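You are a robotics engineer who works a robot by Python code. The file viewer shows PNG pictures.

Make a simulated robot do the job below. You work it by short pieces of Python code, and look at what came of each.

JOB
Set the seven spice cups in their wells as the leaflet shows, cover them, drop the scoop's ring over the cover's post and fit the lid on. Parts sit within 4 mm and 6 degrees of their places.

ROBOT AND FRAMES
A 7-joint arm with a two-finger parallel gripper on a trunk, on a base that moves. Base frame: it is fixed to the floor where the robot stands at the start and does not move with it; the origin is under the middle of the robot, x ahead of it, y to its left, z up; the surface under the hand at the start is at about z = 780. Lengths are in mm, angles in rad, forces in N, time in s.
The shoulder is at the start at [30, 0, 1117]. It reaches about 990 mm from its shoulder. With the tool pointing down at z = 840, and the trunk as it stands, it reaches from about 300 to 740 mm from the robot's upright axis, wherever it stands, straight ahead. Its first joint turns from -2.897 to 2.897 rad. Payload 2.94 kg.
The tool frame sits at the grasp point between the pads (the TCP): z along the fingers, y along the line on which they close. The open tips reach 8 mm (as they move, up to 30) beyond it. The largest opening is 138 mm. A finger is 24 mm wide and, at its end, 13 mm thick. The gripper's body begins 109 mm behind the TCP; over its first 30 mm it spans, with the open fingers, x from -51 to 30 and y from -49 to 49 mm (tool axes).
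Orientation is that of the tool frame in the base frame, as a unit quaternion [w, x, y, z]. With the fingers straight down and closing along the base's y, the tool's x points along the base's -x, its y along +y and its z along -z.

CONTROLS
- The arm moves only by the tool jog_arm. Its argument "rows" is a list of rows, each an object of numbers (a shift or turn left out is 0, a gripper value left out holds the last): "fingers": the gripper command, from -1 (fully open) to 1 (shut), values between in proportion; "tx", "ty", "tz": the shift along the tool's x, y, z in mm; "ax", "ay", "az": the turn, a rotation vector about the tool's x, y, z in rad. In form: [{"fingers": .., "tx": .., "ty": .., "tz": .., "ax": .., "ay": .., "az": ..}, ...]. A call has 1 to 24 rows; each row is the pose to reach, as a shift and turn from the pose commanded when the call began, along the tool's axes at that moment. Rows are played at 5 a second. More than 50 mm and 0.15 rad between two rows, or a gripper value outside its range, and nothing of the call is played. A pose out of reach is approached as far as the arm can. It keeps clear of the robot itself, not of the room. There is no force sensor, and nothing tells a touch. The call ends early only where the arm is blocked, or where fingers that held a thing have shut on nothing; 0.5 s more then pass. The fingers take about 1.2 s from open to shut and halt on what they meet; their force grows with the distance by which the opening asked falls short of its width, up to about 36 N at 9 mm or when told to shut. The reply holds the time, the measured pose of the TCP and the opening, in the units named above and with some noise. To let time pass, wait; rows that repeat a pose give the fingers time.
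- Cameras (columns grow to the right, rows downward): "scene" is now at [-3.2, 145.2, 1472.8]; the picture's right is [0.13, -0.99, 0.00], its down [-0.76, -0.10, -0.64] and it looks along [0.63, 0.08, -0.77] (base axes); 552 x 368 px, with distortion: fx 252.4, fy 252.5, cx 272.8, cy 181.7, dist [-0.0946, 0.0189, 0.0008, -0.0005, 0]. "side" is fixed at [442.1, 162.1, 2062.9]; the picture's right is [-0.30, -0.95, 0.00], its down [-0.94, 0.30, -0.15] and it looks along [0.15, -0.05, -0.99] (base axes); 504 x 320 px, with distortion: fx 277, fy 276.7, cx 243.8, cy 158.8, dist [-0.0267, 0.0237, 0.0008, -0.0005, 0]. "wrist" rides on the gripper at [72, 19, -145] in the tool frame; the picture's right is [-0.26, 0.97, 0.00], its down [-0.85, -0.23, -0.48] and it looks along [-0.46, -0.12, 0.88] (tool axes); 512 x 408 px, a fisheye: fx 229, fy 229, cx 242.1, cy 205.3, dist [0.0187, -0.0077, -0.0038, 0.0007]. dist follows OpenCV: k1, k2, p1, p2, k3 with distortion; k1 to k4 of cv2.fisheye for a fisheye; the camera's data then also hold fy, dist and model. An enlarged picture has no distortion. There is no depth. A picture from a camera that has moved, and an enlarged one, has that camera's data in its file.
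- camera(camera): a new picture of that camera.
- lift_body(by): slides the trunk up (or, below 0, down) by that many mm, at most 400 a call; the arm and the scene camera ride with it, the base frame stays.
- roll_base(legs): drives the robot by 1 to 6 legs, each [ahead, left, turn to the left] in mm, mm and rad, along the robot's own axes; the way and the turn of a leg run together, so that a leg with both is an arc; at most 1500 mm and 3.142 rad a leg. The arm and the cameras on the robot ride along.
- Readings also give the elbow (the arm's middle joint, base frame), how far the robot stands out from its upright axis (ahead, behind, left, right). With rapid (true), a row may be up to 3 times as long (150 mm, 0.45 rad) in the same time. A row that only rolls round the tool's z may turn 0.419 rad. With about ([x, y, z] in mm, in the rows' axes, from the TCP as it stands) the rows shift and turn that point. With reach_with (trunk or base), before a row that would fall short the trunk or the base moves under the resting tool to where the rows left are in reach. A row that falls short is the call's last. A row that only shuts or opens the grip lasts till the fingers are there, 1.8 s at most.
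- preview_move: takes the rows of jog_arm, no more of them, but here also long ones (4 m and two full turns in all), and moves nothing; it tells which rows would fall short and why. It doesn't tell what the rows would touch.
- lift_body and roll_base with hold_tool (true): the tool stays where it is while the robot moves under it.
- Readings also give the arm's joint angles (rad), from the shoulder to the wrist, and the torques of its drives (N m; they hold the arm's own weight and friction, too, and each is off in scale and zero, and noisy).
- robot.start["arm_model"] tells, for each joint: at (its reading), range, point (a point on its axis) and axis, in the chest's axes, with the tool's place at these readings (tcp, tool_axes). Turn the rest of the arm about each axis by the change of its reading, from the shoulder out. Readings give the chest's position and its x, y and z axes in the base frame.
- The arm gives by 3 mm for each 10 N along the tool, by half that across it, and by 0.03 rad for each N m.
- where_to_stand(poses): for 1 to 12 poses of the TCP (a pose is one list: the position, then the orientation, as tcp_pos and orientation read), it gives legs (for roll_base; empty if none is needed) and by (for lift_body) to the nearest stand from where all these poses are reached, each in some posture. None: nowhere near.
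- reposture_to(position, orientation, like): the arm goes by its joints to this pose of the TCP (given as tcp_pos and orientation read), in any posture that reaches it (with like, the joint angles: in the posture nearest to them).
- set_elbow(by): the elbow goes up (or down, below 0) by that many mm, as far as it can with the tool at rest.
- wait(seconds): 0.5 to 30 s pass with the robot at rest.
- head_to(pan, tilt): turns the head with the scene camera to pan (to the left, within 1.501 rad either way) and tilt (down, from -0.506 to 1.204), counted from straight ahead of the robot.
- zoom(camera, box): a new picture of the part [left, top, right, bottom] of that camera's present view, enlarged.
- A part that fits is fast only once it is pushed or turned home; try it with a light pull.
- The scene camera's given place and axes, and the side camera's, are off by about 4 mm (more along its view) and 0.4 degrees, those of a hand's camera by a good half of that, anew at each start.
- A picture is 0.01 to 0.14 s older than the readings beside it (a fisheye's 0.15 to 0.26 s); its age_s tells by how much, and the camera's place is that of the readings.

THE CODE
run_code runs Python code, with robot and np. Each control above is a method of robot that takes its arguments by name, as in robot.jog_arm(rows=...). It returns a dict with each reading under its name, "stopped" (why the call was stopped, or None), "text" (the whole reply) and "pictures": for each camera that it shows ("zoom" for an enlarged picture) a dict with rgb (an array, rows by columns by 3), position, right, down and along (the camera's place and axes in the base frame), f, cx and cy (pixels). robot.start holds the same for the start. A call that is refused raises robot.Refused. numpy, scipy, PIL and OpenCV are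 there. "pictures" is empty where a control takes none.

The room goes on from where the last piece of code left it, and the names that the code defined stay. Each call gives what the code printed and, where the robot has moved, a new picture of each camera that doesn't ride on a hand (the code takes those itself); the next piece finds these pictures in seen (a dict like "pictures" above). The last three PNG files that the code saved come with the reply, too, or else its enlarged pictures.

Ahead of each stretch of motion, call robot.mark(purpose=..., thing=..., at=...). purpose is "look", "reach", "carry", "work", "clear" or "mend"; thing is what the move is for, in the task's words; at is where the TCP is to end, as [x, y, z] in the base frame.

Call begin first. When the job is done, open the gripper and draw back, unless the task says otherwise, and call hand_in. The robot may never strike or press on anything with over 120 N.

Request:
begin()

```text
The code runs in /workdir/runs/start0.
time_s: 0.0
tcp_pos: [392.7, 182.2, 1127.6]
orientation: [0.0, 0.0, 1.0, -0.001]
gripper_width: 138.1
joint angles: [-0.461, 0.077, 0.009, 1.805, 0.0, 1.26, 0.468]
joint torques: [0.08, -9.71, 0.01, -5.66, 0.01, 0.01, 0.16]
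elbow: [86.3, 25.7, 1471.9]
trunk travel left (down, up): [-337.0, 116.0]
robot x, y, heading: [0.8, -0.9, -0.002]
stands out: [443.0, 283.0, 283.0, 283.0]
chest position: [0.6, 0.0, 1116.7]
chest axes: [[1.0, 0.0, 0.0], [0.0, 1.0, 0.0], [0.0, 0.0, 1.0]]
head pan, tilt: [0.131, 0.878]
at 0 s; pictures: scene, side
```

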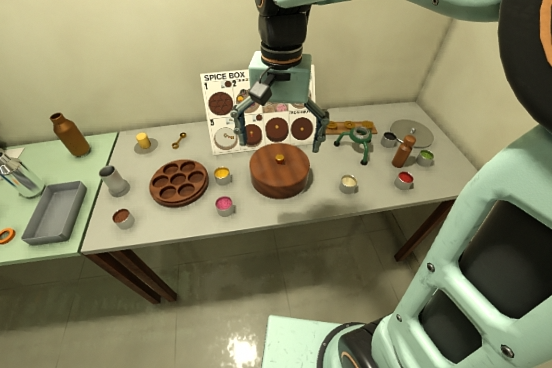

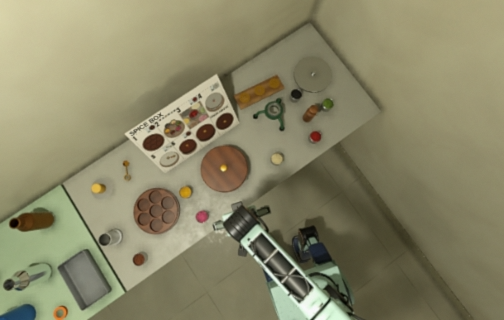

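```python
from PIL import Image
import cv2, json
print(robot.start.keys())
print(robot.start['arm_model'])
for k,v in robot.start['pictures'].items():
    print(k,{a:b for a,b in v.items() if a!='rgb'})
def sv(p,name): Image.fromarray(p['rgb']).save(name)
r=robot.zoom(camera='side',box=[120,65,250,180]); p=r['pictures']['zoom']; print(r['text'],p['rgb'].shape); sv(p,'a.png')
print({a:b for a,b in p.items() if a!='rgb'})
r=robot.zoom(camera='scene',box=[195,62,325,160]); p=r['pictures']['zoom']; sv(p,'b.png')
r=robot.camera(camera='wrist'); p=r['pictures']['wrist']; sv(p,'c.png')
print({a:b for a,b in p.items() if a!='rgb'})
```

```text
dict_keys(['stopped', 'text', 'time_s', 'tcp_pos', 'orientation', 'gripper_width', 'joint angles', 'joint torques', 'elbow', 'trunk travel left (down, up)', 'robot x, y, heading', 'stands out', 'chest position', 'chest axes', 'head pan, tilt', 'pictures', 'arm_model'])
{'at': [-0.46007, 0.07697, 0.00803, 1.8045, -0.00052, 1.26013, 0.46827], 'range': [[-2.86234, 2.86234], [-1.46608, 2.05949], [-2.56563, 2.56563], [0.03491, 2.56563], [-2.86234, 2.86234], [-2.00713, 2.00713], [-3.00197, 3.00197]], 'point': [[30.0, 0.0, -140.0], [30.0, 0.0, 0.0], [37.4, 3.7, 107.7], [85.2, 27.7, 356.3], [189.7, 80.5, 354.6], [392.0, 182.8, 281.9], [392.0, 182.8, 211.9]], 'axis': [[0.0, 0.0, -1.0], [-0.444, 0.896, 0.0], [0.0689, 0.0341, 0.997], [-0.4511, 0.8925, 0.0006], [0.8497, 0.4297, -0.3056], [-0.4513, 0.8924, 0.0001], [0.0, 0.0001, -1.0]], 'slides': [False, False, False, False, False, False, False], 'tcp': [392.0, 182.8, 9.9], 'tool_axes': [[-1.0, 0.0, 0.0], [0.0, 1.0, 0.0001], [0.0, 0.0001, -1.0]]}
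scene {'position': array([  -3.2,  145.2, 1472.8]), 'right': array([ 0.1314, -0.9913,  0.    ]), 'down': array([-0.7631, -0.1011, -0.6383]), 'along': array([ 0.6328,  0.0839, -0.7698]), 'f': 252.4, 'cx': 272.8, 'cy': 181.7, 'fy': 252.5, 'dist': array([-0.0946,  0.0189,  0.0008, -0.0005,  0.    ]), 'model': 'radial', 'age_s': 0.039}
wrist {'position': array([ 319.1,  200.8, 1271.9]), 'right': array([ 2.632e-01,  9.648e-01, -4.000e-04]), 'down': array([ 0.8486, -0.2313,  0.4759]), 'along': array([ 0.459 , -0.1255, -0.8795]), 'f': 229.0, 'cx': 242.1, 'cy': 205.3, 'fy': 229.0, 'dist': array([ 0.0187, -0.0077, -0.0038,  0.0007]), 'model': 'fisheye', 'age_s': 0.208}
side {'position': array([ 442.1,  162.1, 2062.9]), 'right': array([-0.3027, -0.9531,  0.    ]), 'down': array([-0.9419,  0.2992, -0.1529]), 'along': array([ 0.1457, -0.0463, -0.9882]), 'f': 277.0, 'cx': 243.8, 'cy': 158.8, 'fy': 276.7, 'dist': array([-0.0267,  0.0237,  0.0008, -0.0005,  0.    ]), 'model': 'radial', 'age_s': 0.045}
2.75 times; it has an f, cx and cy of its own (319, 504, 3)
{'position': array([ 442.1,  162.1, 2062.9]), 'right': array([-0.3027, -0.9531,  0.    ]), 'down': array([-0.9419,  0.2992, -0.1529]), 'along': array([ 0.1457, -0.0463, -0.9882]), 'f': 762.6, 'cx': 414.7, 'cy': 260.3, 'age_s': 0.045}
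{'position': array([ 319.1,  200.8, 1271.9]), 'right': array([ 2.632e-01,  9.648e-01, -4.000e-04]), 'down': array([ 0.8486, -0.2313,  0.4759]), 'along': array([ 0.459 , -0.1255, -0.8795]), 'f': 229.0, 'cx': 242.1, 'cy': 205.3, 'fy': 229.0, 'dist': array([ 0.0187, -0.0077, -0.0038,  0.0007]), 'model': 'fisheye', 'age_s': 0.208}
at 0 s; pictures: a.png, b.png, c.png
```

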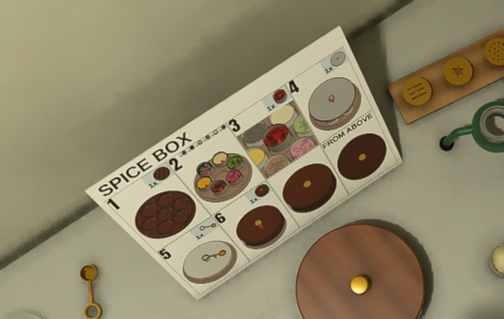

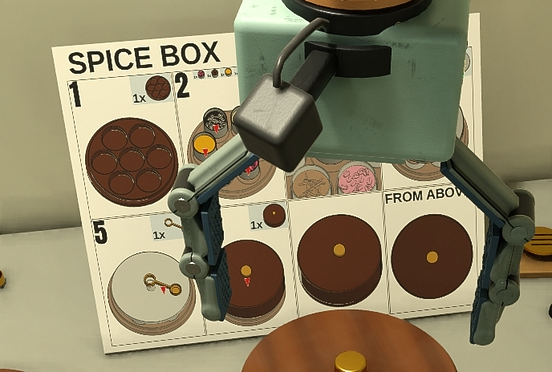

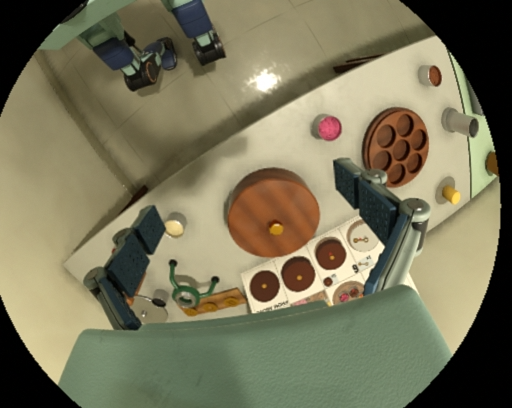

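```python
def zm(cam,box,name=None,scale=2):
    r=robot.zoom(camera=cam,box=box); p=r['pictures']['zoom']
    if name:
        im=Image.fromarray(p['rgb']); im=im.resize((int(im.width*scale),int(im.height*scale)),Image.LANCZOS); im.save(name)
    return p
p=zm('side',[155,100,215,142],'a.png'); print(p['f'],p['rgb'].shape)
p=zm('scene',[230,76,270,120],'b.png'); print(p['f'],p['rgb'].shape)
p=zm('scene',[205,110,270,155],'c.png'); print(p['f'],p['rgb'].shape)
```

```text
2088.6 (319, 504, 3)
2050.8 (372, 552, 3)
2038.4 (372, 552, 3)
at 0 s; pictures: a.png, b.png, c.png
```

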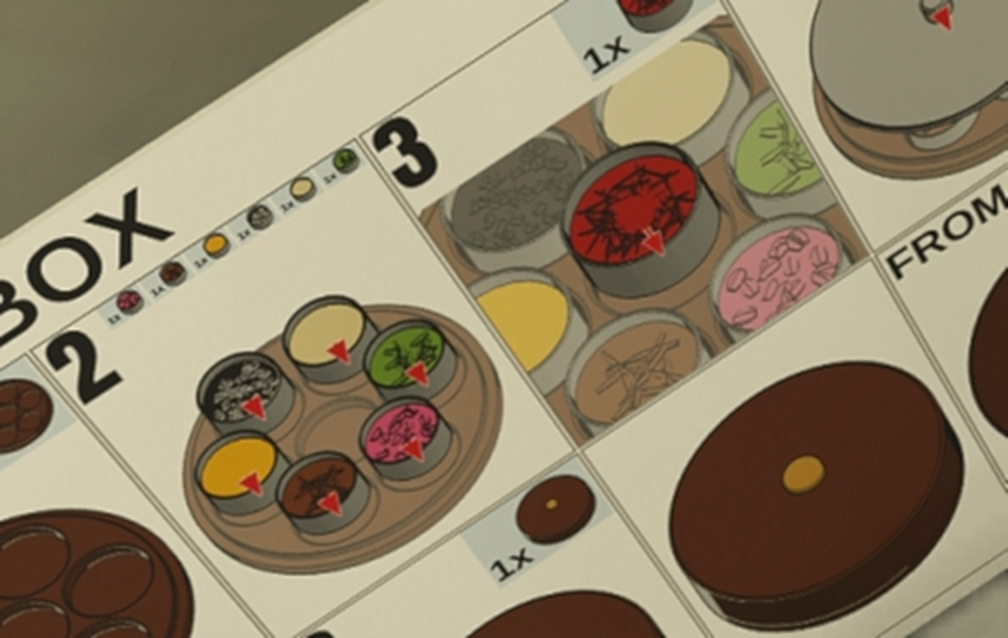

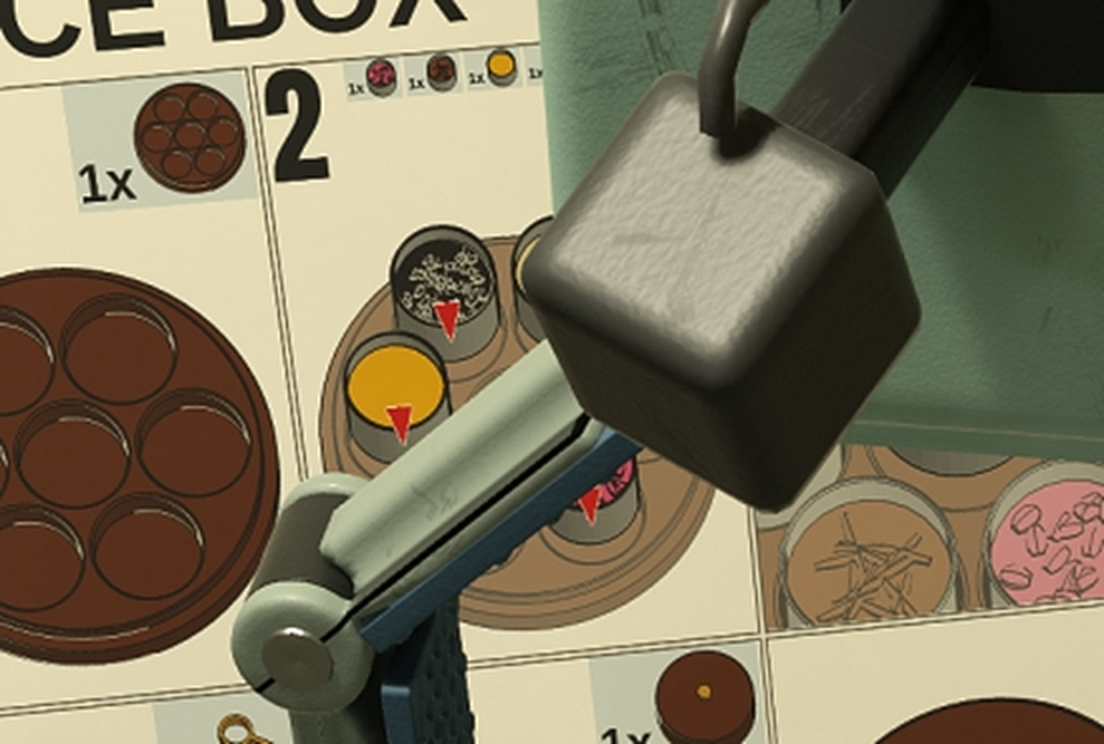

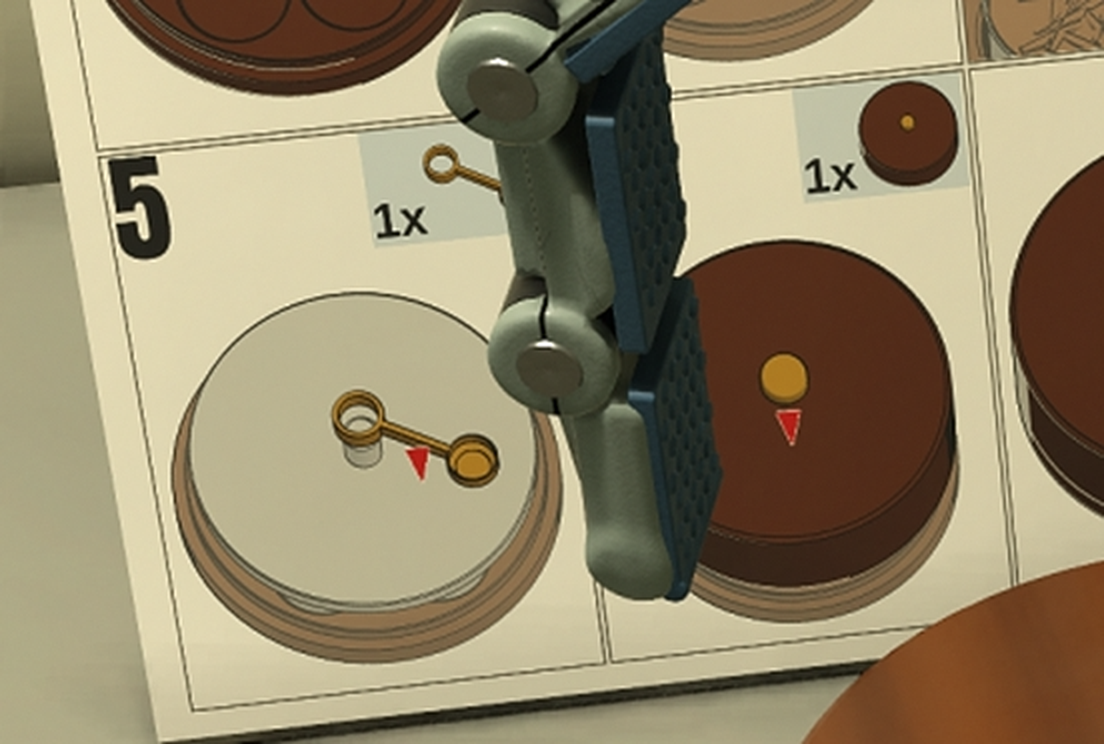

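```python
p=zm('side',[120,180,196,240],'a.png'); print(p['f'],p['rgb'].shape)
p=zm('scene',[140,150,240,220],'b.png'); print(p['f'],p['rgb'].shape)
p=zm('scene',[330,110,450,200],'c.png'); print(p['f'],p['rgb'].shape)
```

```text
1462.3 (319, 504, 3)
1306.0 (372, 552, 3)
989.2 (372, 552, 3)
at 0 s; pictures: a.png, b.png, c.png
```

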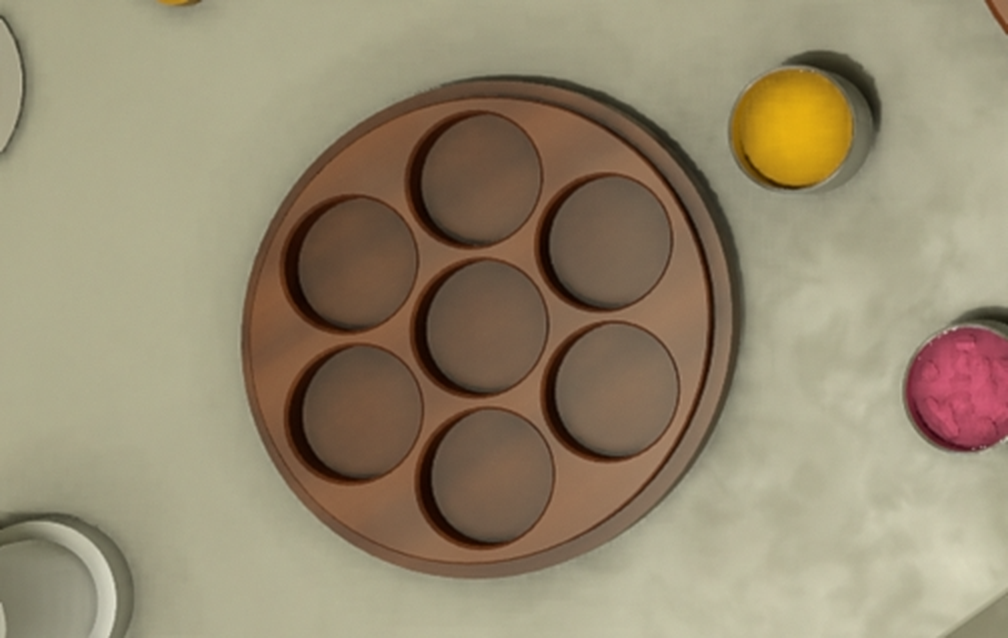

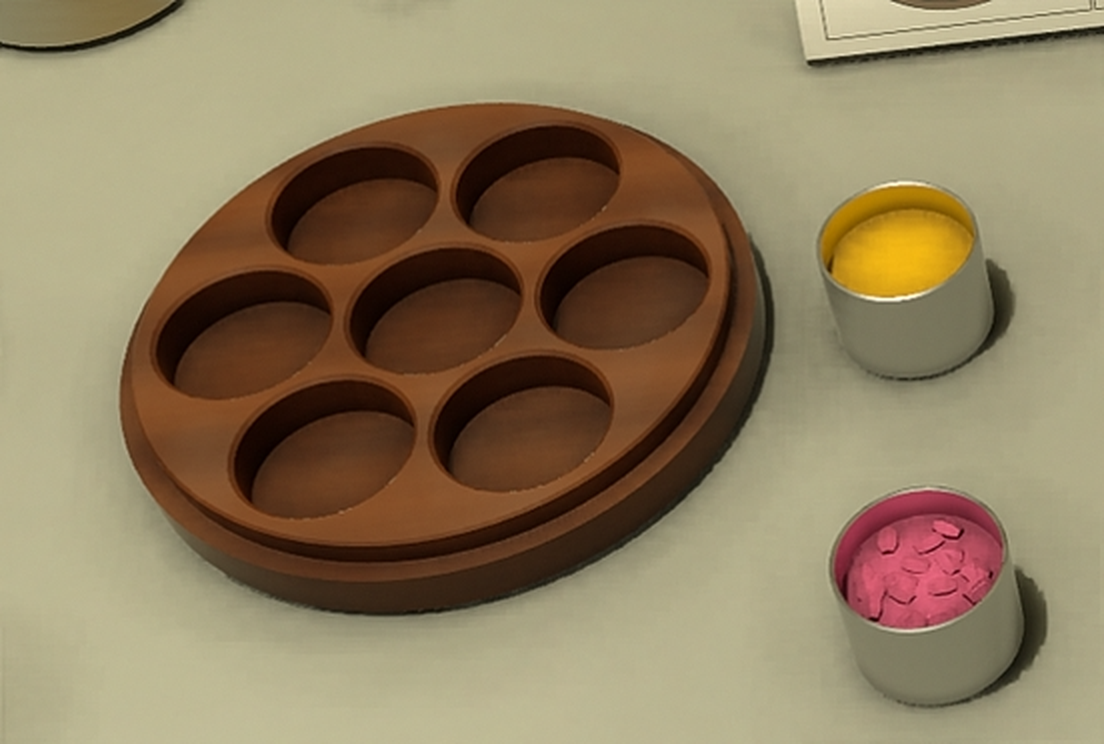

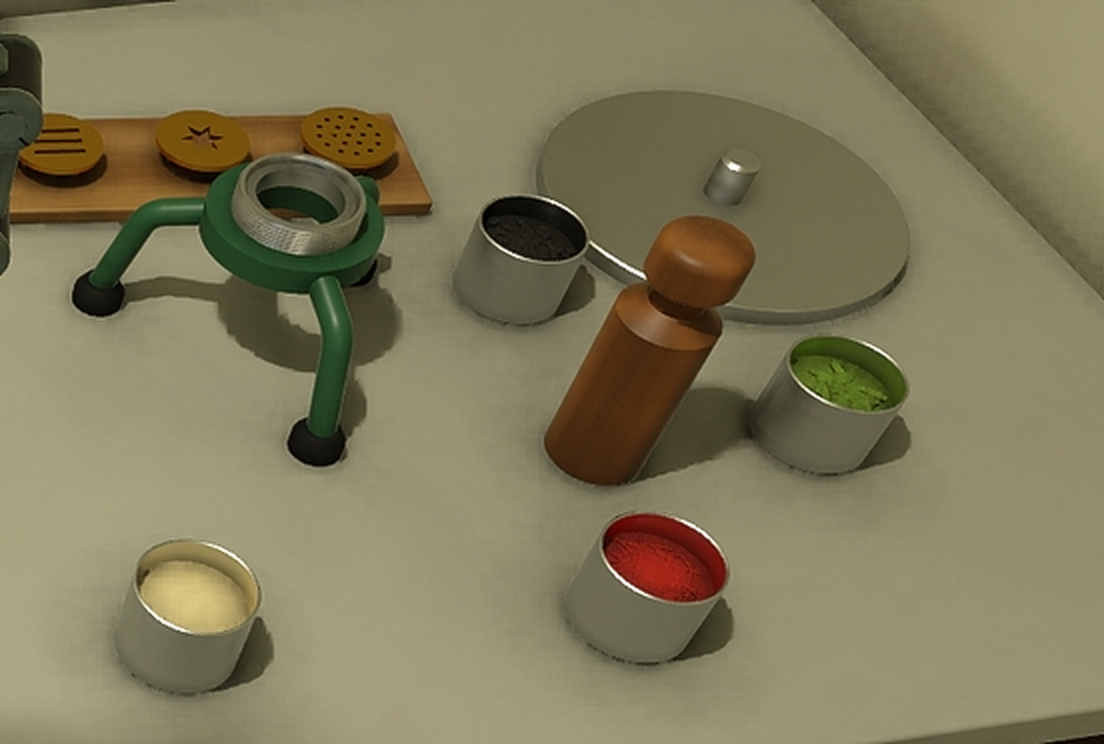

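```python
p=zm('side',[255,50,355,170],'a.png'); print(p['f'],p['rgb'].shape)
p=zm('scene',[95,120,215,235],'b.png'); print(p['f'],p['rgb'].shape)
p=zm('scene',[200,76,250,120],'c.png'); print(p['f'],p['rgb'].shape)
```

```text
730.2 (319, 504, 3)
776.4 (372, 552, 3)
2030.2 (372, 552, 3)
at 0 s; pictures: a.png, b.png, c.png
```

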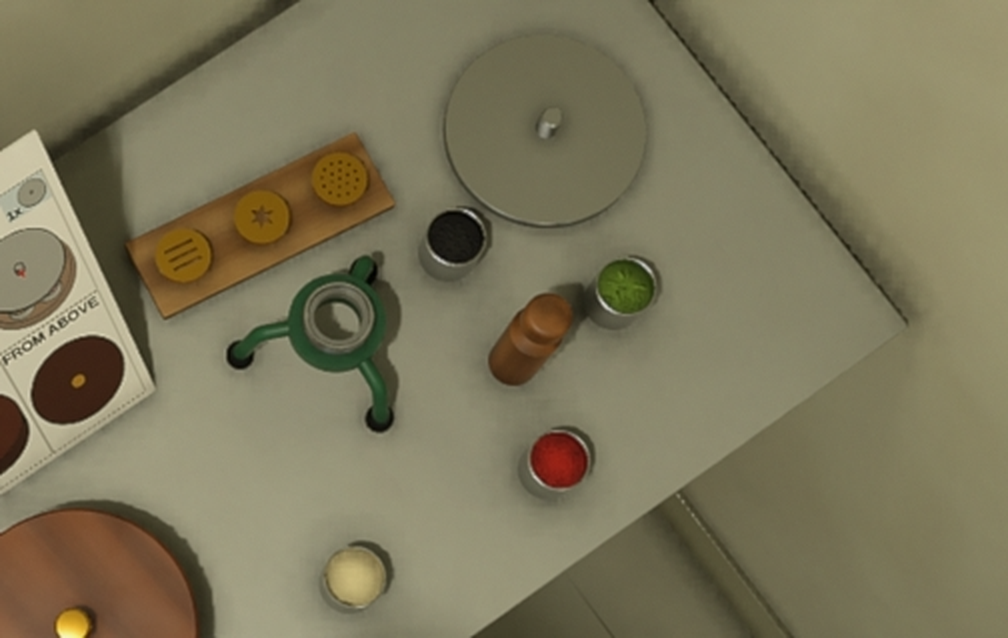

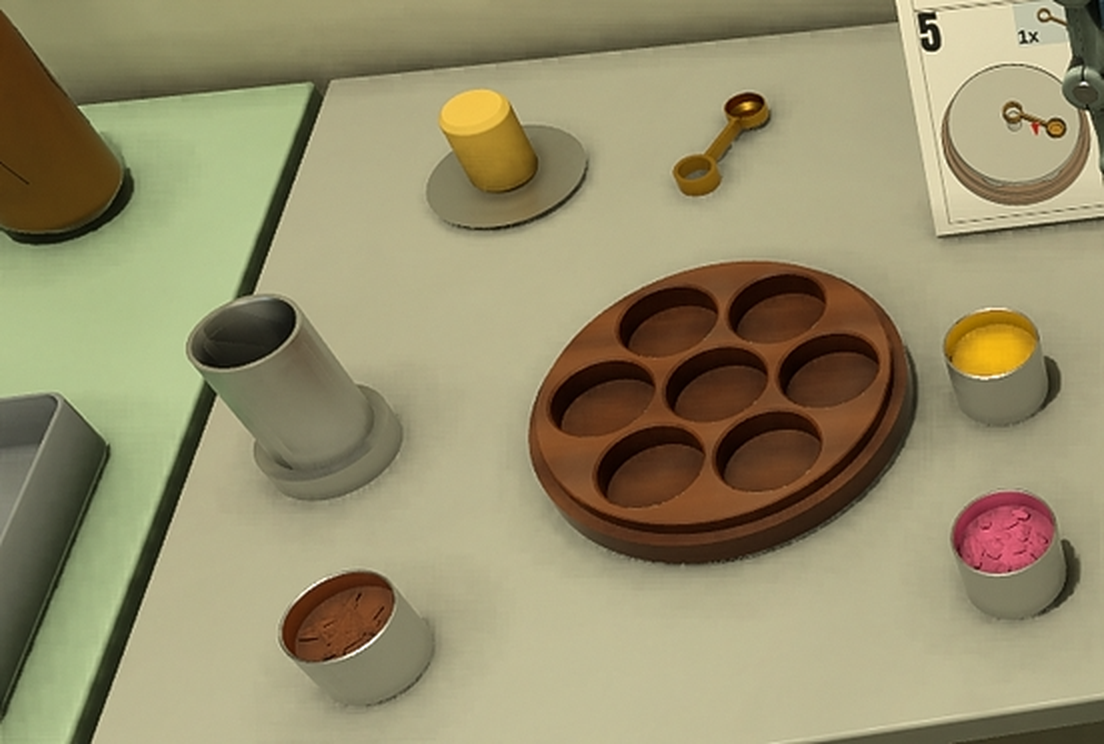

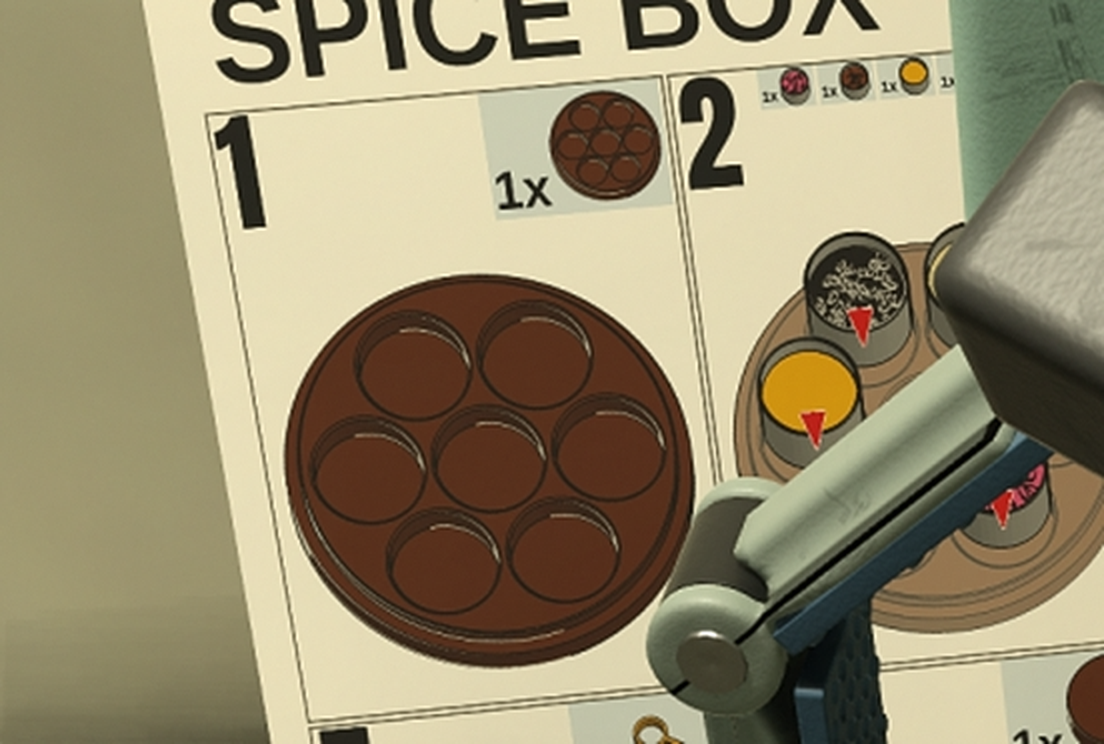

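```python
from scipy.spatial.transform import Rotation as Rot
from scipy.optimize import least_squares
from scipy import ndimage as ndi
np.set_printoptions(precision=2,suppress=True,linewidth=160)
def camR(p): return np.array([p['right'],p['down'],p['along']],float).T
def Kof(p): return np.array([[p['f'],0,p['cx']],[0,p.get('fy',p['f']),p['cy']],[0,0,1.]])
def rays(p,uv):
    uv=np.atleast_2d(np.array(uv,float)); K=Kof(p)
    m=p.get('model')
    if m=='fisheye': n=cv2.fisheye.undistortPoints(uv[:,None,:],K,np.array(p['dist'],float))[:,0]
    elif m: n=cv2.undistortPointsIter(uv[:,None,:],K,np.array(p['dist'],float),None,None,(3,50,1e-9))[:,0]
    else: n=(uv-[p['cx'],p['cy']])/p['f']
    d=np.c_[n,np.ones(len(n))]@camR(p).T
    return d/np.linalg.norm(d,axis=1)[:,None]
def onz(p,uv,z):
    d=rays(p,uv); o=np.array(p['position'],float)
    return (o+d*((z-o[2])/d[:,2])[:,None]).squeeze()
def proj(p,X):
    X=np.atleast_2d(np.array(X,float)); c=(X-p['position'])@camR(p); K=Kof(p); m=p.get('model')
    if m=='fisheye': return cv2.fisheye.projectPoints(c[:,None,:],np.zeros(3),np.zeros(3),K,np.array(p['dist'],float))[0][:,0]
    if m: return cv2.projectPoints(c,np.zeros(3),np.zeros(3),K,np.array(p['dist'],float))[0][:,0]
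    return c[:,:2]/c[:,2:]*p['f']+[p['cx'],p['cy']]
def tri(obs):
    A=np.zeros((3,3));b=np.zeros(3)
    for p,uv in obs:
        d=rays(p,uv)[0];M=np.eye(3)-np.outer(d,d);A+=M;b+=M@p['position']
    X=np.linalg.solve(A,b)
    return X,[float(np.linalg.norm(np.cross(X-p['position'],rays(p,uv)[0]))) for p,uv in obs]
S0=robot.start['pictures']['scene']; D0=robot.start['pictures']['side']
rough={'tray':((179,181),(156,210)),'yellow':((222,172),(186,191)),'pink':((224,203),(202,216)),'brown':((121,216),(138,259)),
'cream':((348,180),(277,158)),'red':((406,177),(316,136)),'green':((427,155),(328,103)),'black':((389,136),(297,94)),'cover':((413,129),(314,73)),
'lid':((280,157),(223,168)),'ring':((175,145),(128,177)),'bowl':((183,135),(126,163)),'mill':((411,138),(314,109))}
for k,(a,b) in rough.items():
    X,e=tri([(S0,a),(D0,b)]); print(k,X,np.round(e,1))
for uv in [(62,183),(127,292),(383,110),(310,20)]: print(onz(D0,uv,780))
for uv in [(82,252),(118,132),(415,102),(476,172)]: print(onz(S0,uv,780))
print('leaflet',tri([(S0,(201,73)),(D0,(124,133))]),tri([(S0,(213,155)),(D0,(165,173))]),tri([(S0,(316,64)),(D0,(217,74))]))
Z0={}
for k,(a,b) in rough.items():
    w=80 if k in('tray','lid') else 60
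    Z0[k]=(zm('scene',[a[0]-w/2,a[1]-w/3,a[0]+w/2,a[1]+w/3]) if k!='lid' else zm('scene',[230,135,330,203]),zm('side',[b[0]-42,b[1]-27,b[0]+42,b[1]+27]))
sv(Z0['lid'][0],'a.png');sv(Z0['ring'][0],'b.png');sv(Z0['ring'][1],'c.png')
```

```text
tray [526.65 557.53 778.23] [1.2 1.2]
yellow [565.24 399.41 806.93] [3.2 3.2]
pink [437.4  360.71 804.34] [1.7 1.7]
brown [343.96 680.62 801.41] [1.2 1.2]
cream [584.68 -41.46 808.64] [1.5 1.5]
red [ 627.67 -250.4   808.13] [0.8 0.8]
green [ 762.69 -363.45  803.34] [2.1 2.1]
black [ 848.95 -229.92  809.35] [3.1 3.1]
cover [ 928.94 -351.04  798.71] [0.6 0.6]
lid [607.49 202.99 865.49] [1.6 1.6]
ring [712.48 646.04 776.54] [3.1 3.1]
bowl [780.76 638.89 773.87] [1.9 1.9]
mill [ 730.28 -252.59  902.95] [1. 1.]
[778.97 942.48 780.  ]
[222.61 769.02 780.  ]
[ 655.65 -614.45  780.  ]
[1215.13 -439.4   780.  ]
[215.52 759.15 780.  ]
[761.8  943.92 780.  ]
[1186.61 -430.26  780.  ]
[ 721.11 -564.66  780.  ]
leaflet (array([ 826.74,  518.29, 1038.43]), [0.877916824593076, 0.8779168245933233]) (array([680.06, 475.33, 770.52]), [1.0343428835066486, 1.0343428835065238]) (array([ 947.07,  109.27, 1039.98]), [2.9857419381295216, 2.985741938129518])
at 0 s; pictures: a.png, b.png, c.png
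```

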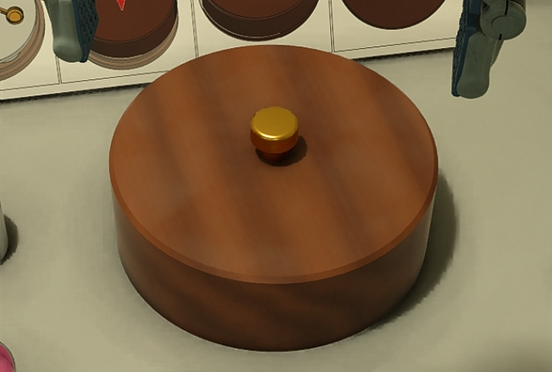

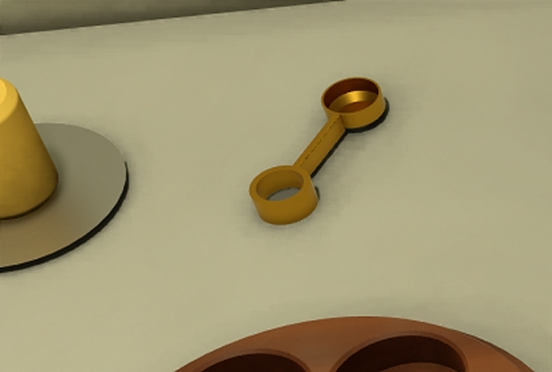

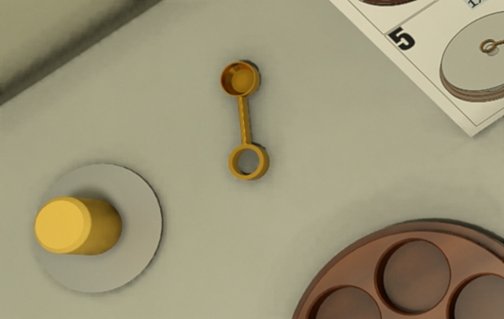

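```python
p=zm('side',[200,180,400,320],'a.png')
p=zm('wrist',[40,0,260,130],'b.png')
p=zm('scene',[200,190,552,368],'c.png')
```

```text
at 0 s; pictures: a.png, b.png, c.png
```

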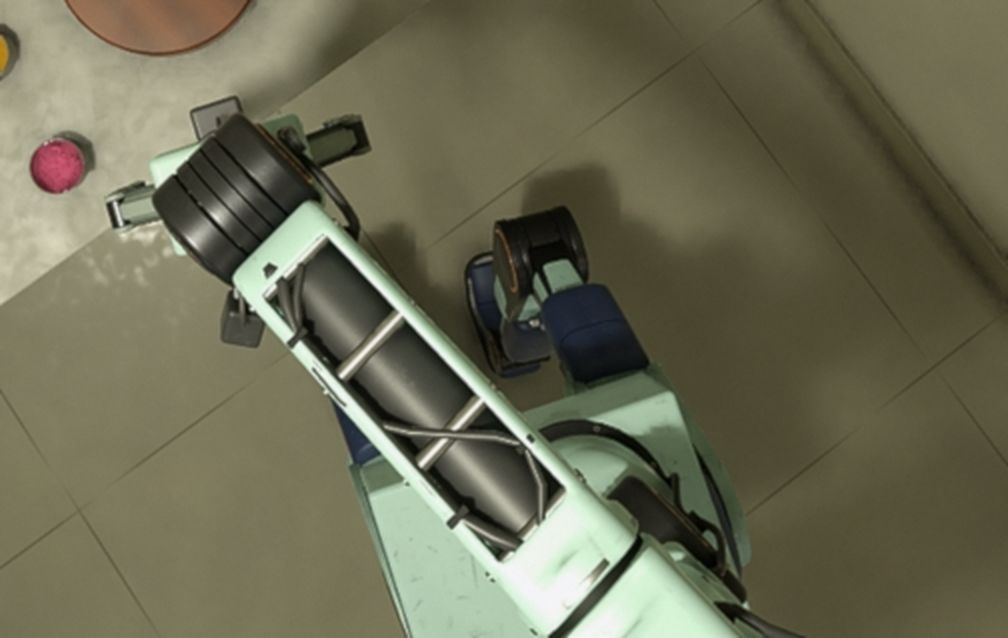

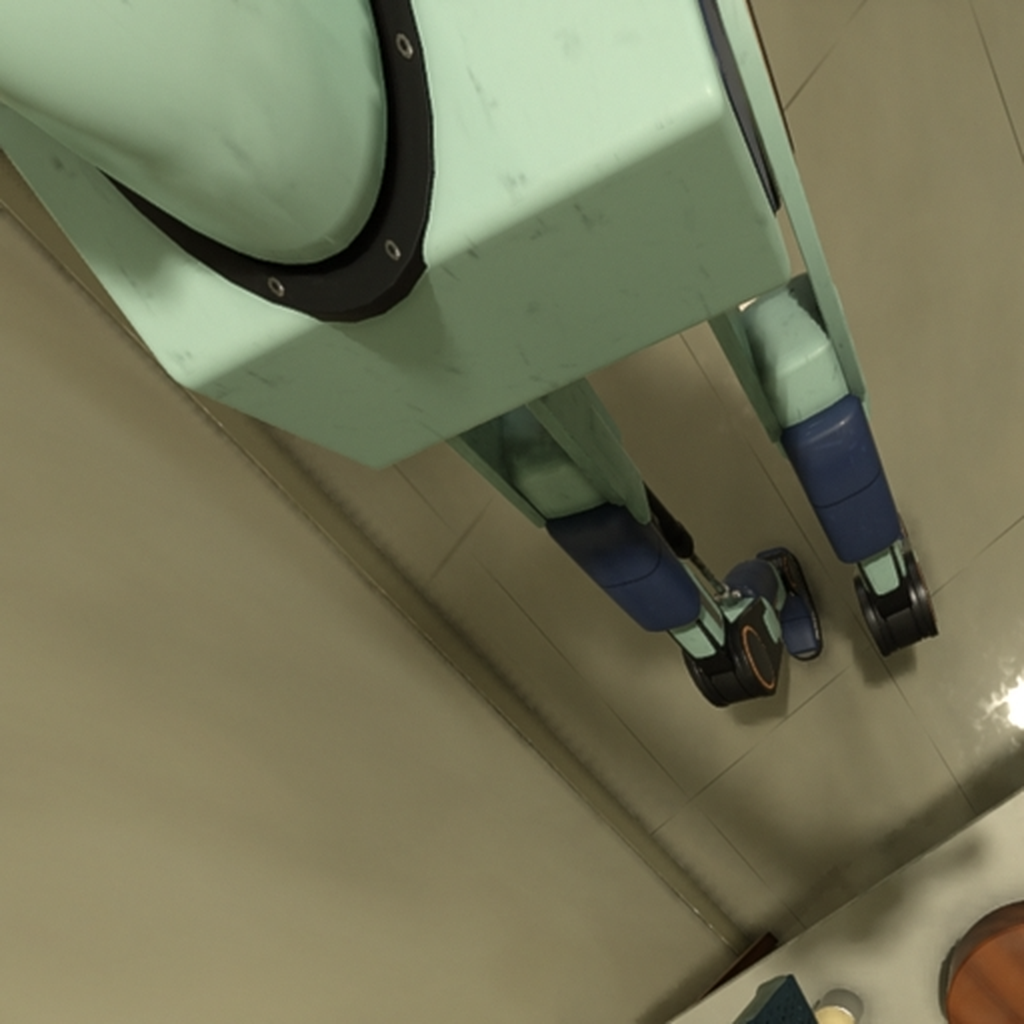

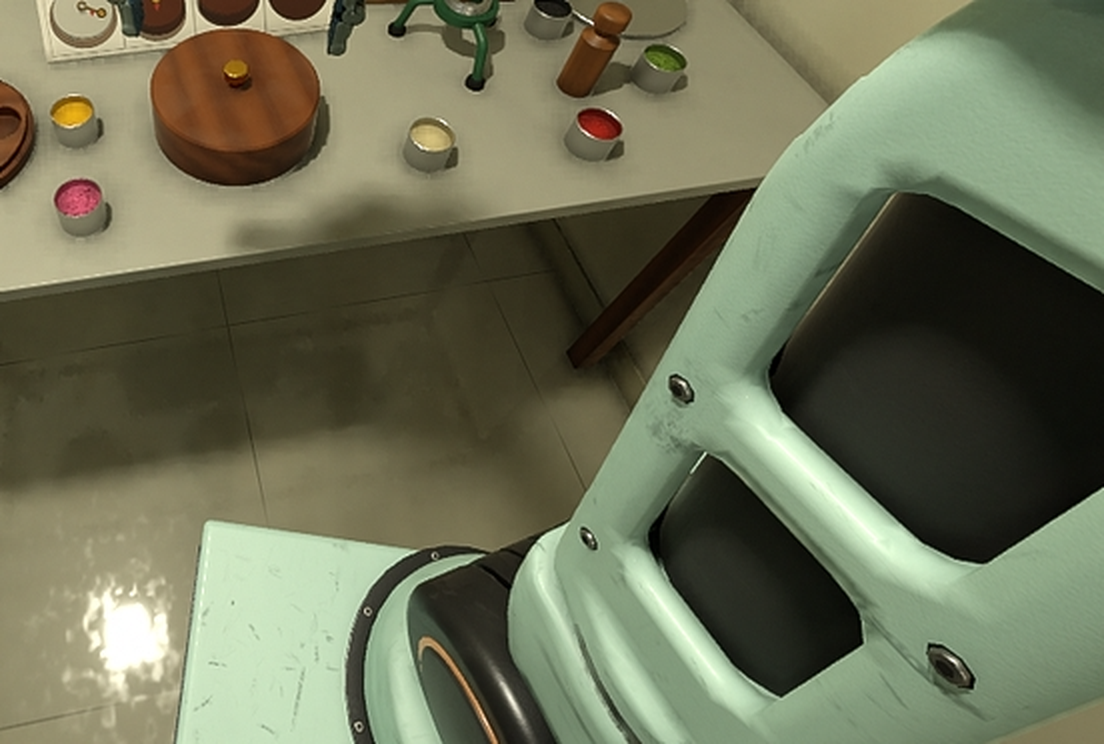

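```python
def circ(c,r,th): return np.c_[c[0]+r*np.cos(th),c[1]+r*np.sin(th),np.full(len(th),c[2])]
def samp(img,uv): return np.stack([ndi.map_coordinates(img[...,k],[uv[...,1],uv[...,0]],order=1,mode='nearest') for k in range(3)],-1)
def edges(p,c,r,w=4,th=None,sig=0.7,mode='grad'):
    if th is None: th=np.linspace(0,2*np.pi,120,endpoint=False)
    img=ndi.gaussian_filter(p['rgb'].astype(float),(sig,sig,0))
    uv=proj(p,circ(c,r,th)); t=proj(p,circ(c,r,th+1e-3))-uv; t/=np.linalg.norm(t,axis=1)[:,None]
    n=np.c_[t[:,1],-t[:,0]]; n*=np.sign(np.sum(n*(uv-proj(p,c)),1))[:,None]
    s=np.arange(-w,w+.01,.1); P=samp(img,uv[:,None]+n[:,None]*s[None,:,None])
    if mode=='grad': g=np.linalg.norm(ndi.gaussian_filter1d(P,4,axis=1,order=1,mode='nearest'),axis=2)
    elif mode=='up': g=ndi.gaussian_filter1d(P.sum(2),4,axis=1,order=1,mode='nearest')
    elif mode=='down': g=-ndi.gaussian_filter1d(P.sum(2),4,axis=1,order=1,mode='nearest')
    elif mode=='ridge': g=P.min(2)
    else: g=ndi.gaussian_filter1d(mode(P),4,axis=1,order=1,mode='nearest')
    i=g.argmax(1); ok=(i>1)&(i<len(s)-2)
    q=uv+n*s[i][:,None]; H,W=img.shape[:2]
    ok&=(q[:,0]>2)&(q[:,0]<W-3)&(q[:,1]>2)&(q[:,1]<H-3)
    return q[ok]
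def fit2(P,c,r,fixr=False,fs=0.25):
    f=lambda x: np.hypot(P[:,0]-x[0],P[:,1]-x[1])-(r if fixr else x[2])
    x0=[c[0],c[1],r]
    s=least_squares(f,x0,loss='soft_l1',f_scale=fs); s=least_squares(f,s.x,loss='cauchy',f_scale=fs)
    return s.x,float(np.median(abs(s.fun)))
def fitc(p,c,r,ws=(6,3,2),th=None,fixr=False,mode='grad'):
    c=np.array(c,float)
    for w in ws:
        q=edges(p,c,r,w,th,mode=mode); x,e=fit2(onz(p,q,c[2]),c,r,fixr); c[:2]=x[:2]; r=x[2]
    return c,r,e
def draw(p,cs,name,scale=2,pts=(),crop=None):
    im=cv2.resize(p['rgb'],None,fx=scale,fy=scale,interpolation=cv2.INTER_CUBIC)
    for c,r in cs:
        for q in (proj(p,circ(c,r,np.linspace(0,2*np.pi,60)))+.5)*scale-.5: cv2.circle(im,(int(round(q[0])),int(round(q[1]))),1,(0,255,255),-1)
    for X in pts:
        q=((proj(p,X)[0]+.5)*scale-.5).round().astype(int); cv2.drawMarker(im,(int(q[0]),int(q[1])),(255,0,255),0,10,1)
    Image.fromarray(im).save(name)
# close zooms of the pink cup, and the tray
a=zm('scene',[204,192,244,219]); b=zm('side',[172,197,232,235])
draw(a,[],'a.png');draw(b,[],'b.png'); print(a['f'],b['f'])
draw(Z0['tray'][0],[],'c.png')
```

```text
3432.3 2311.1
at 0 s; pictures: a.png, b.png, c.png
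```

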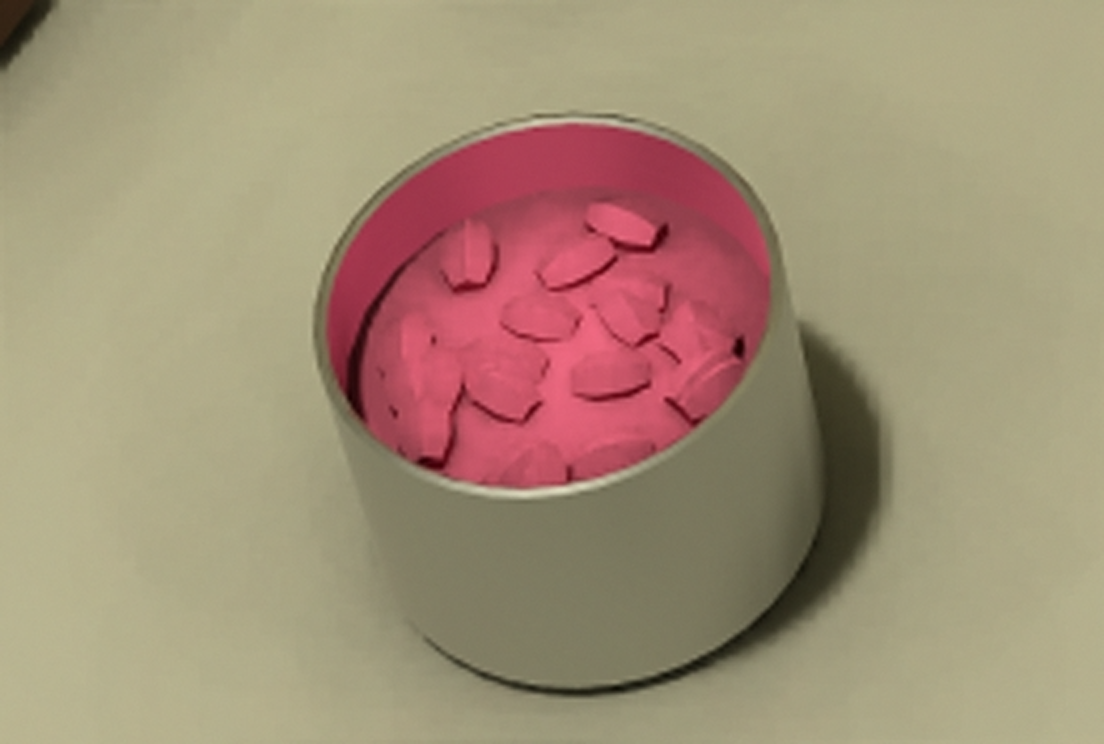

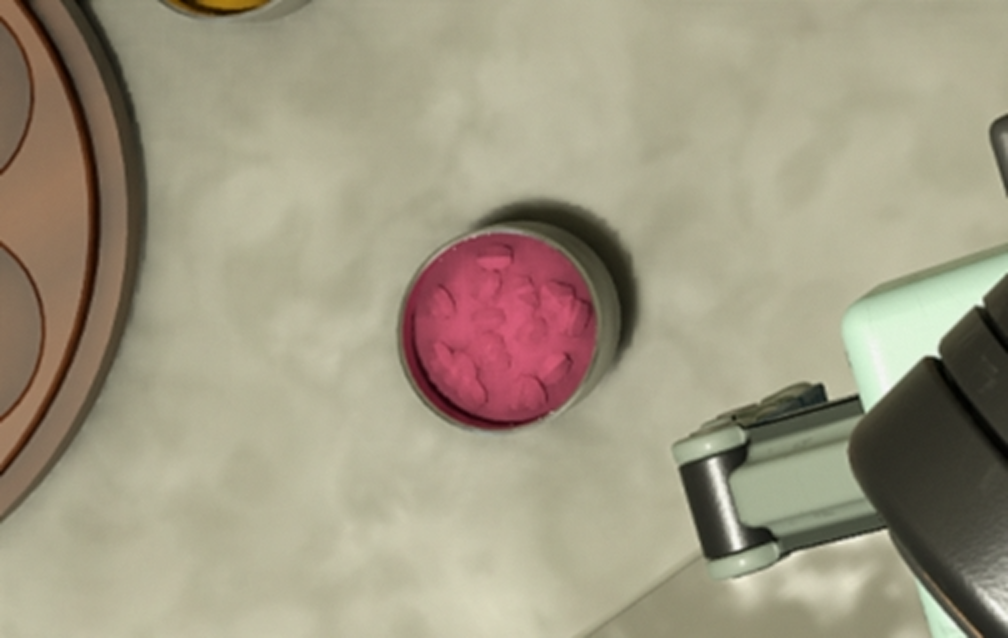

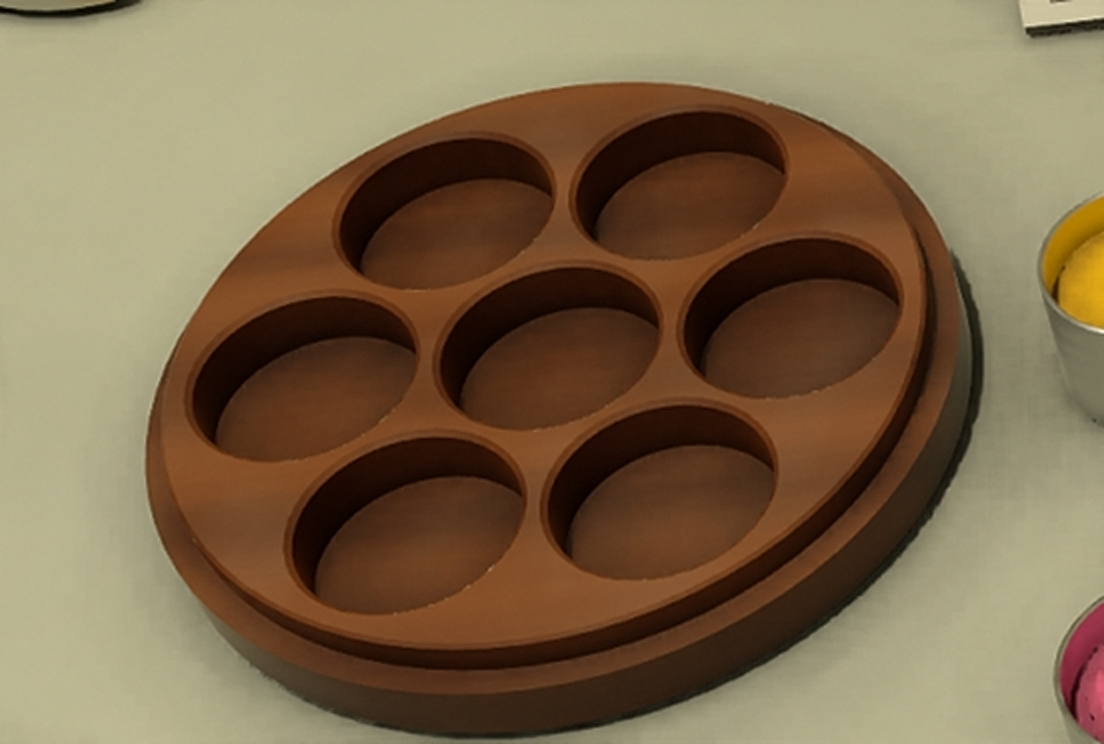

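```python
def h2(uv): return (np.array(uv,float)+.5)/2-.5
def pcirc(p,uvs,z):
    P=onz(p,h2(uvs),z); A=np.c_[2*P[:,:2],np.ones(len(P))]; s=np.linalg.lstsq(A,(P[:,:2]**2).sum(1),rcond=None)[0]
    return np.array([s[0],s[1],z]),np.sqrt(s[2]+s[0]**2+s[1]**2)
nsat=lambda P: -(P.max(-1)-P.min(-1))/(P.max(-1)+20)
ca,ra=pcirc(a,[(329,330),(570,124),(770,280),(520,488)],806); ca,ra,e=fitc(a,ca,ra,mode=nsat); print(ca,ra,e)
cb,rb=pcirc(b,[(404,330),(500,232),(597,330),(500,428)],806); cb,rb,e=fitc(b,cb,rb,mode=nsat); print(cb,rb,e)
print(tri([(a,proj(a,ca)[0]),(b,proj(b,cb)[0])]))
print('outer',pcirc(a,[(313,335),(570,113),(783,270),(520,501)],806))
for z in (760,763,766,769): print('bottom',pcirc(a,[(425,637),(500,680),(580,690),(700,657),(790,580),(822,500)],z))
ta,tb=Z0['tray']
draw(tb,[],'a.png')
for z in (785,790,795):
  print(z,'well outer chamfer',pcirc(ta,[(434,360),(570,260),(664,322),(530,431)],z),'inner',pcirc(ta,[(441,362),(570,267),(659,322),(480,296),(630,279)],z-1))
for z in (770,773,776): print('floor',pcirc(ta,[(464,385),(500,335),(580,307),(650,330)],z))
print('top',pcirc(ta,[(161,430),(620,82),(924,300),(480,646),(750,560),(300,186),(250,583)],790))
for z in (780,782,784):print('step',pcirc(ta,[(147,460),(480,691),(958,320),(780,595),(250,635)],z))
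for z in (760,763,766):print('bot',pcirc(ta,[(480,735),(972,360),(800,630),(270,680)],z))
```

```text
[436.11 362.77 806.  ] 25.80785344171204 0.051720786418810505
[435.55 361.19 806.  ] 25.335435126410676 0.05821838465828044
(array([435.33, 361.66, 807.34]), [0.6687829238791532, 0.6687829238791694])
outer (array([435.93, 362.76, 806.  ]), np.float64(27.642060592496353))
bottom (array([438.56, 364.22, 760.  ]), np.float64(27.52421965545895))
bottom (array([436.71, 363.3 , 763.  ]), np.float64(27.40837698015454))
bottom (array([434.85, 362.38, 766.  ]), np.float64(27.292534304829324))
bottom (array([432.99, 361.45, 769.  ]), np.float64(27.17669162951489))
785 well outer chamfer (array([530.82, 562.01, 785.  ]), np.float64(30.289619113123194)) inner (array([531.16, 562.34, 784.  ]), np.float64(28.754364106550117))
790 well outer chamfer (array([526.94, 558.98, 790.  ]), np.float64(30.069427057929246)) inner (array([527.28, 559.31, 789.  ]), np.float64(28.54563614409708))
795 well outer chamfer (array([523.06, 555.95, 795.  ]), np.float64(29.84923500273187)) inner (array([523.41, 556.29, 794.  ]), np.float64(28.336908181653957))
floor (array([530.3 , 562.53, 770.  ]), np.float64(26.77660271060073))
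floor (array([528.02, 560.74, 773.  ]), np.float64(26.6623030405363))
floor (array([525.74, 558.96, 776.  ]), np.float64(26.54800337046662))
top (array([527.49, 559.36, 790.  ]), np.float64(99.31028347669186))
step (array([527.48, 559.08, 780.  ]), np.float64(106.30790222746081))
step (array([525.95, 557.88, 782.  ]), np.float64(106.00100874527914))
step (array([524.42, 556.69, 784.  ]), np.float64(105.69411526310056))
bot (array([529.44, 561.71, 760.  ]), np.float64(107.84785968370663))
bot (array([527.19, 559.95, 763.  ]), np.float64(107.3939545503565))
bot (array([524.95, 558.2 , 766.  ]), np.float64(106.94004941700746))
at 0 s; pictures: a.png
```

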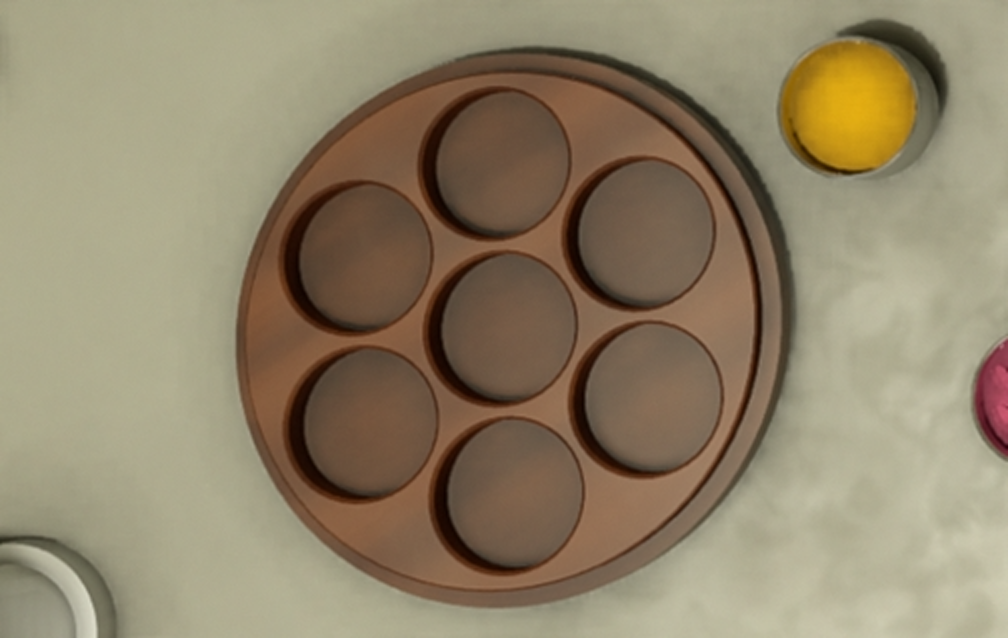

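```python
import time
t0=time.time()
L=[robot.camera(camera='wrist') for i in range(12)]
print(time.time()-t0, L[0].keys()); print(L[0]['text'])
print(np.array([l['pictures']['wrist']['position'] for l in L]))
print(np.array([l['pictures']['wrist']['along'] for l in L])*1000)
L=[robot.camera(camera='scene') for i in range(4)]
print(np.array([l['pictures']['scene']['position'] for l in L]))
print(np.array([l['pictures']['scene']['along'] for l in L])*1000)
r=robot.preview_move(rows=[{'tz':10}]); print(r)
```

```text
3.8604843616485596 dict_keys(['stopped', 'text', 'taken', 'pictures'])
taken
[[ 319.1  200.8 1271.9]
 [ 319.1  200.8 1271.9]
 [ 319.1  200.8 1271.9]
 [ 319.1  200.8 1271.9]
 [ 319.1  200.8 1271.9]
 [ 319.1  200.8 1271.9]
 [ 319.1  200.8 1271.9]
 [ 319.1  200.8 1271.9]
 [ 319.1  200.8 1271.9]
 [ 319.1  200.8 1271.9]
 [ 319.1  200.8 1271.9]
 [ 319.1  200.8 1271.9]]
[[ 459.  -125.5 -879.5]
 [ 459.  -125.5 -879.5]
 [ 459.  -125.5 -879.5]
 [ 459.  -125.5 -879.5]
 [ 459.  -125.5 -879.5]
 [ 459.  -125.5 -879.5]
 [ 459.  -125.5 -879.5]
 [ 459.  -125.5 -879.5]
 [ 459.  -125.5 -879.5]
 [ 459.  -125.5 -879.5]
 [ 459.  -125.5 -879.5]
 [ 459.  -125.5 -879.5]]
[[  -3.2  145.2 1472.8]
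 [  -3.2  145.2 1472.8]
 [  -3.2  145.2 1472.8]
 [  -3.2  145.2 1472.8]]
[[ 632.8   83.9 -769.8]
 [ 632.8   83.9 -769.8]
 [ 632.8   83.9 -769.8]
 [ 632.8   83.9 -769.8]]
{'stopped': None, 'text': 'every row is in reach', 'every row is in reach': '', 'pictures': {}}
at 0 s; pictures: scene, side
```

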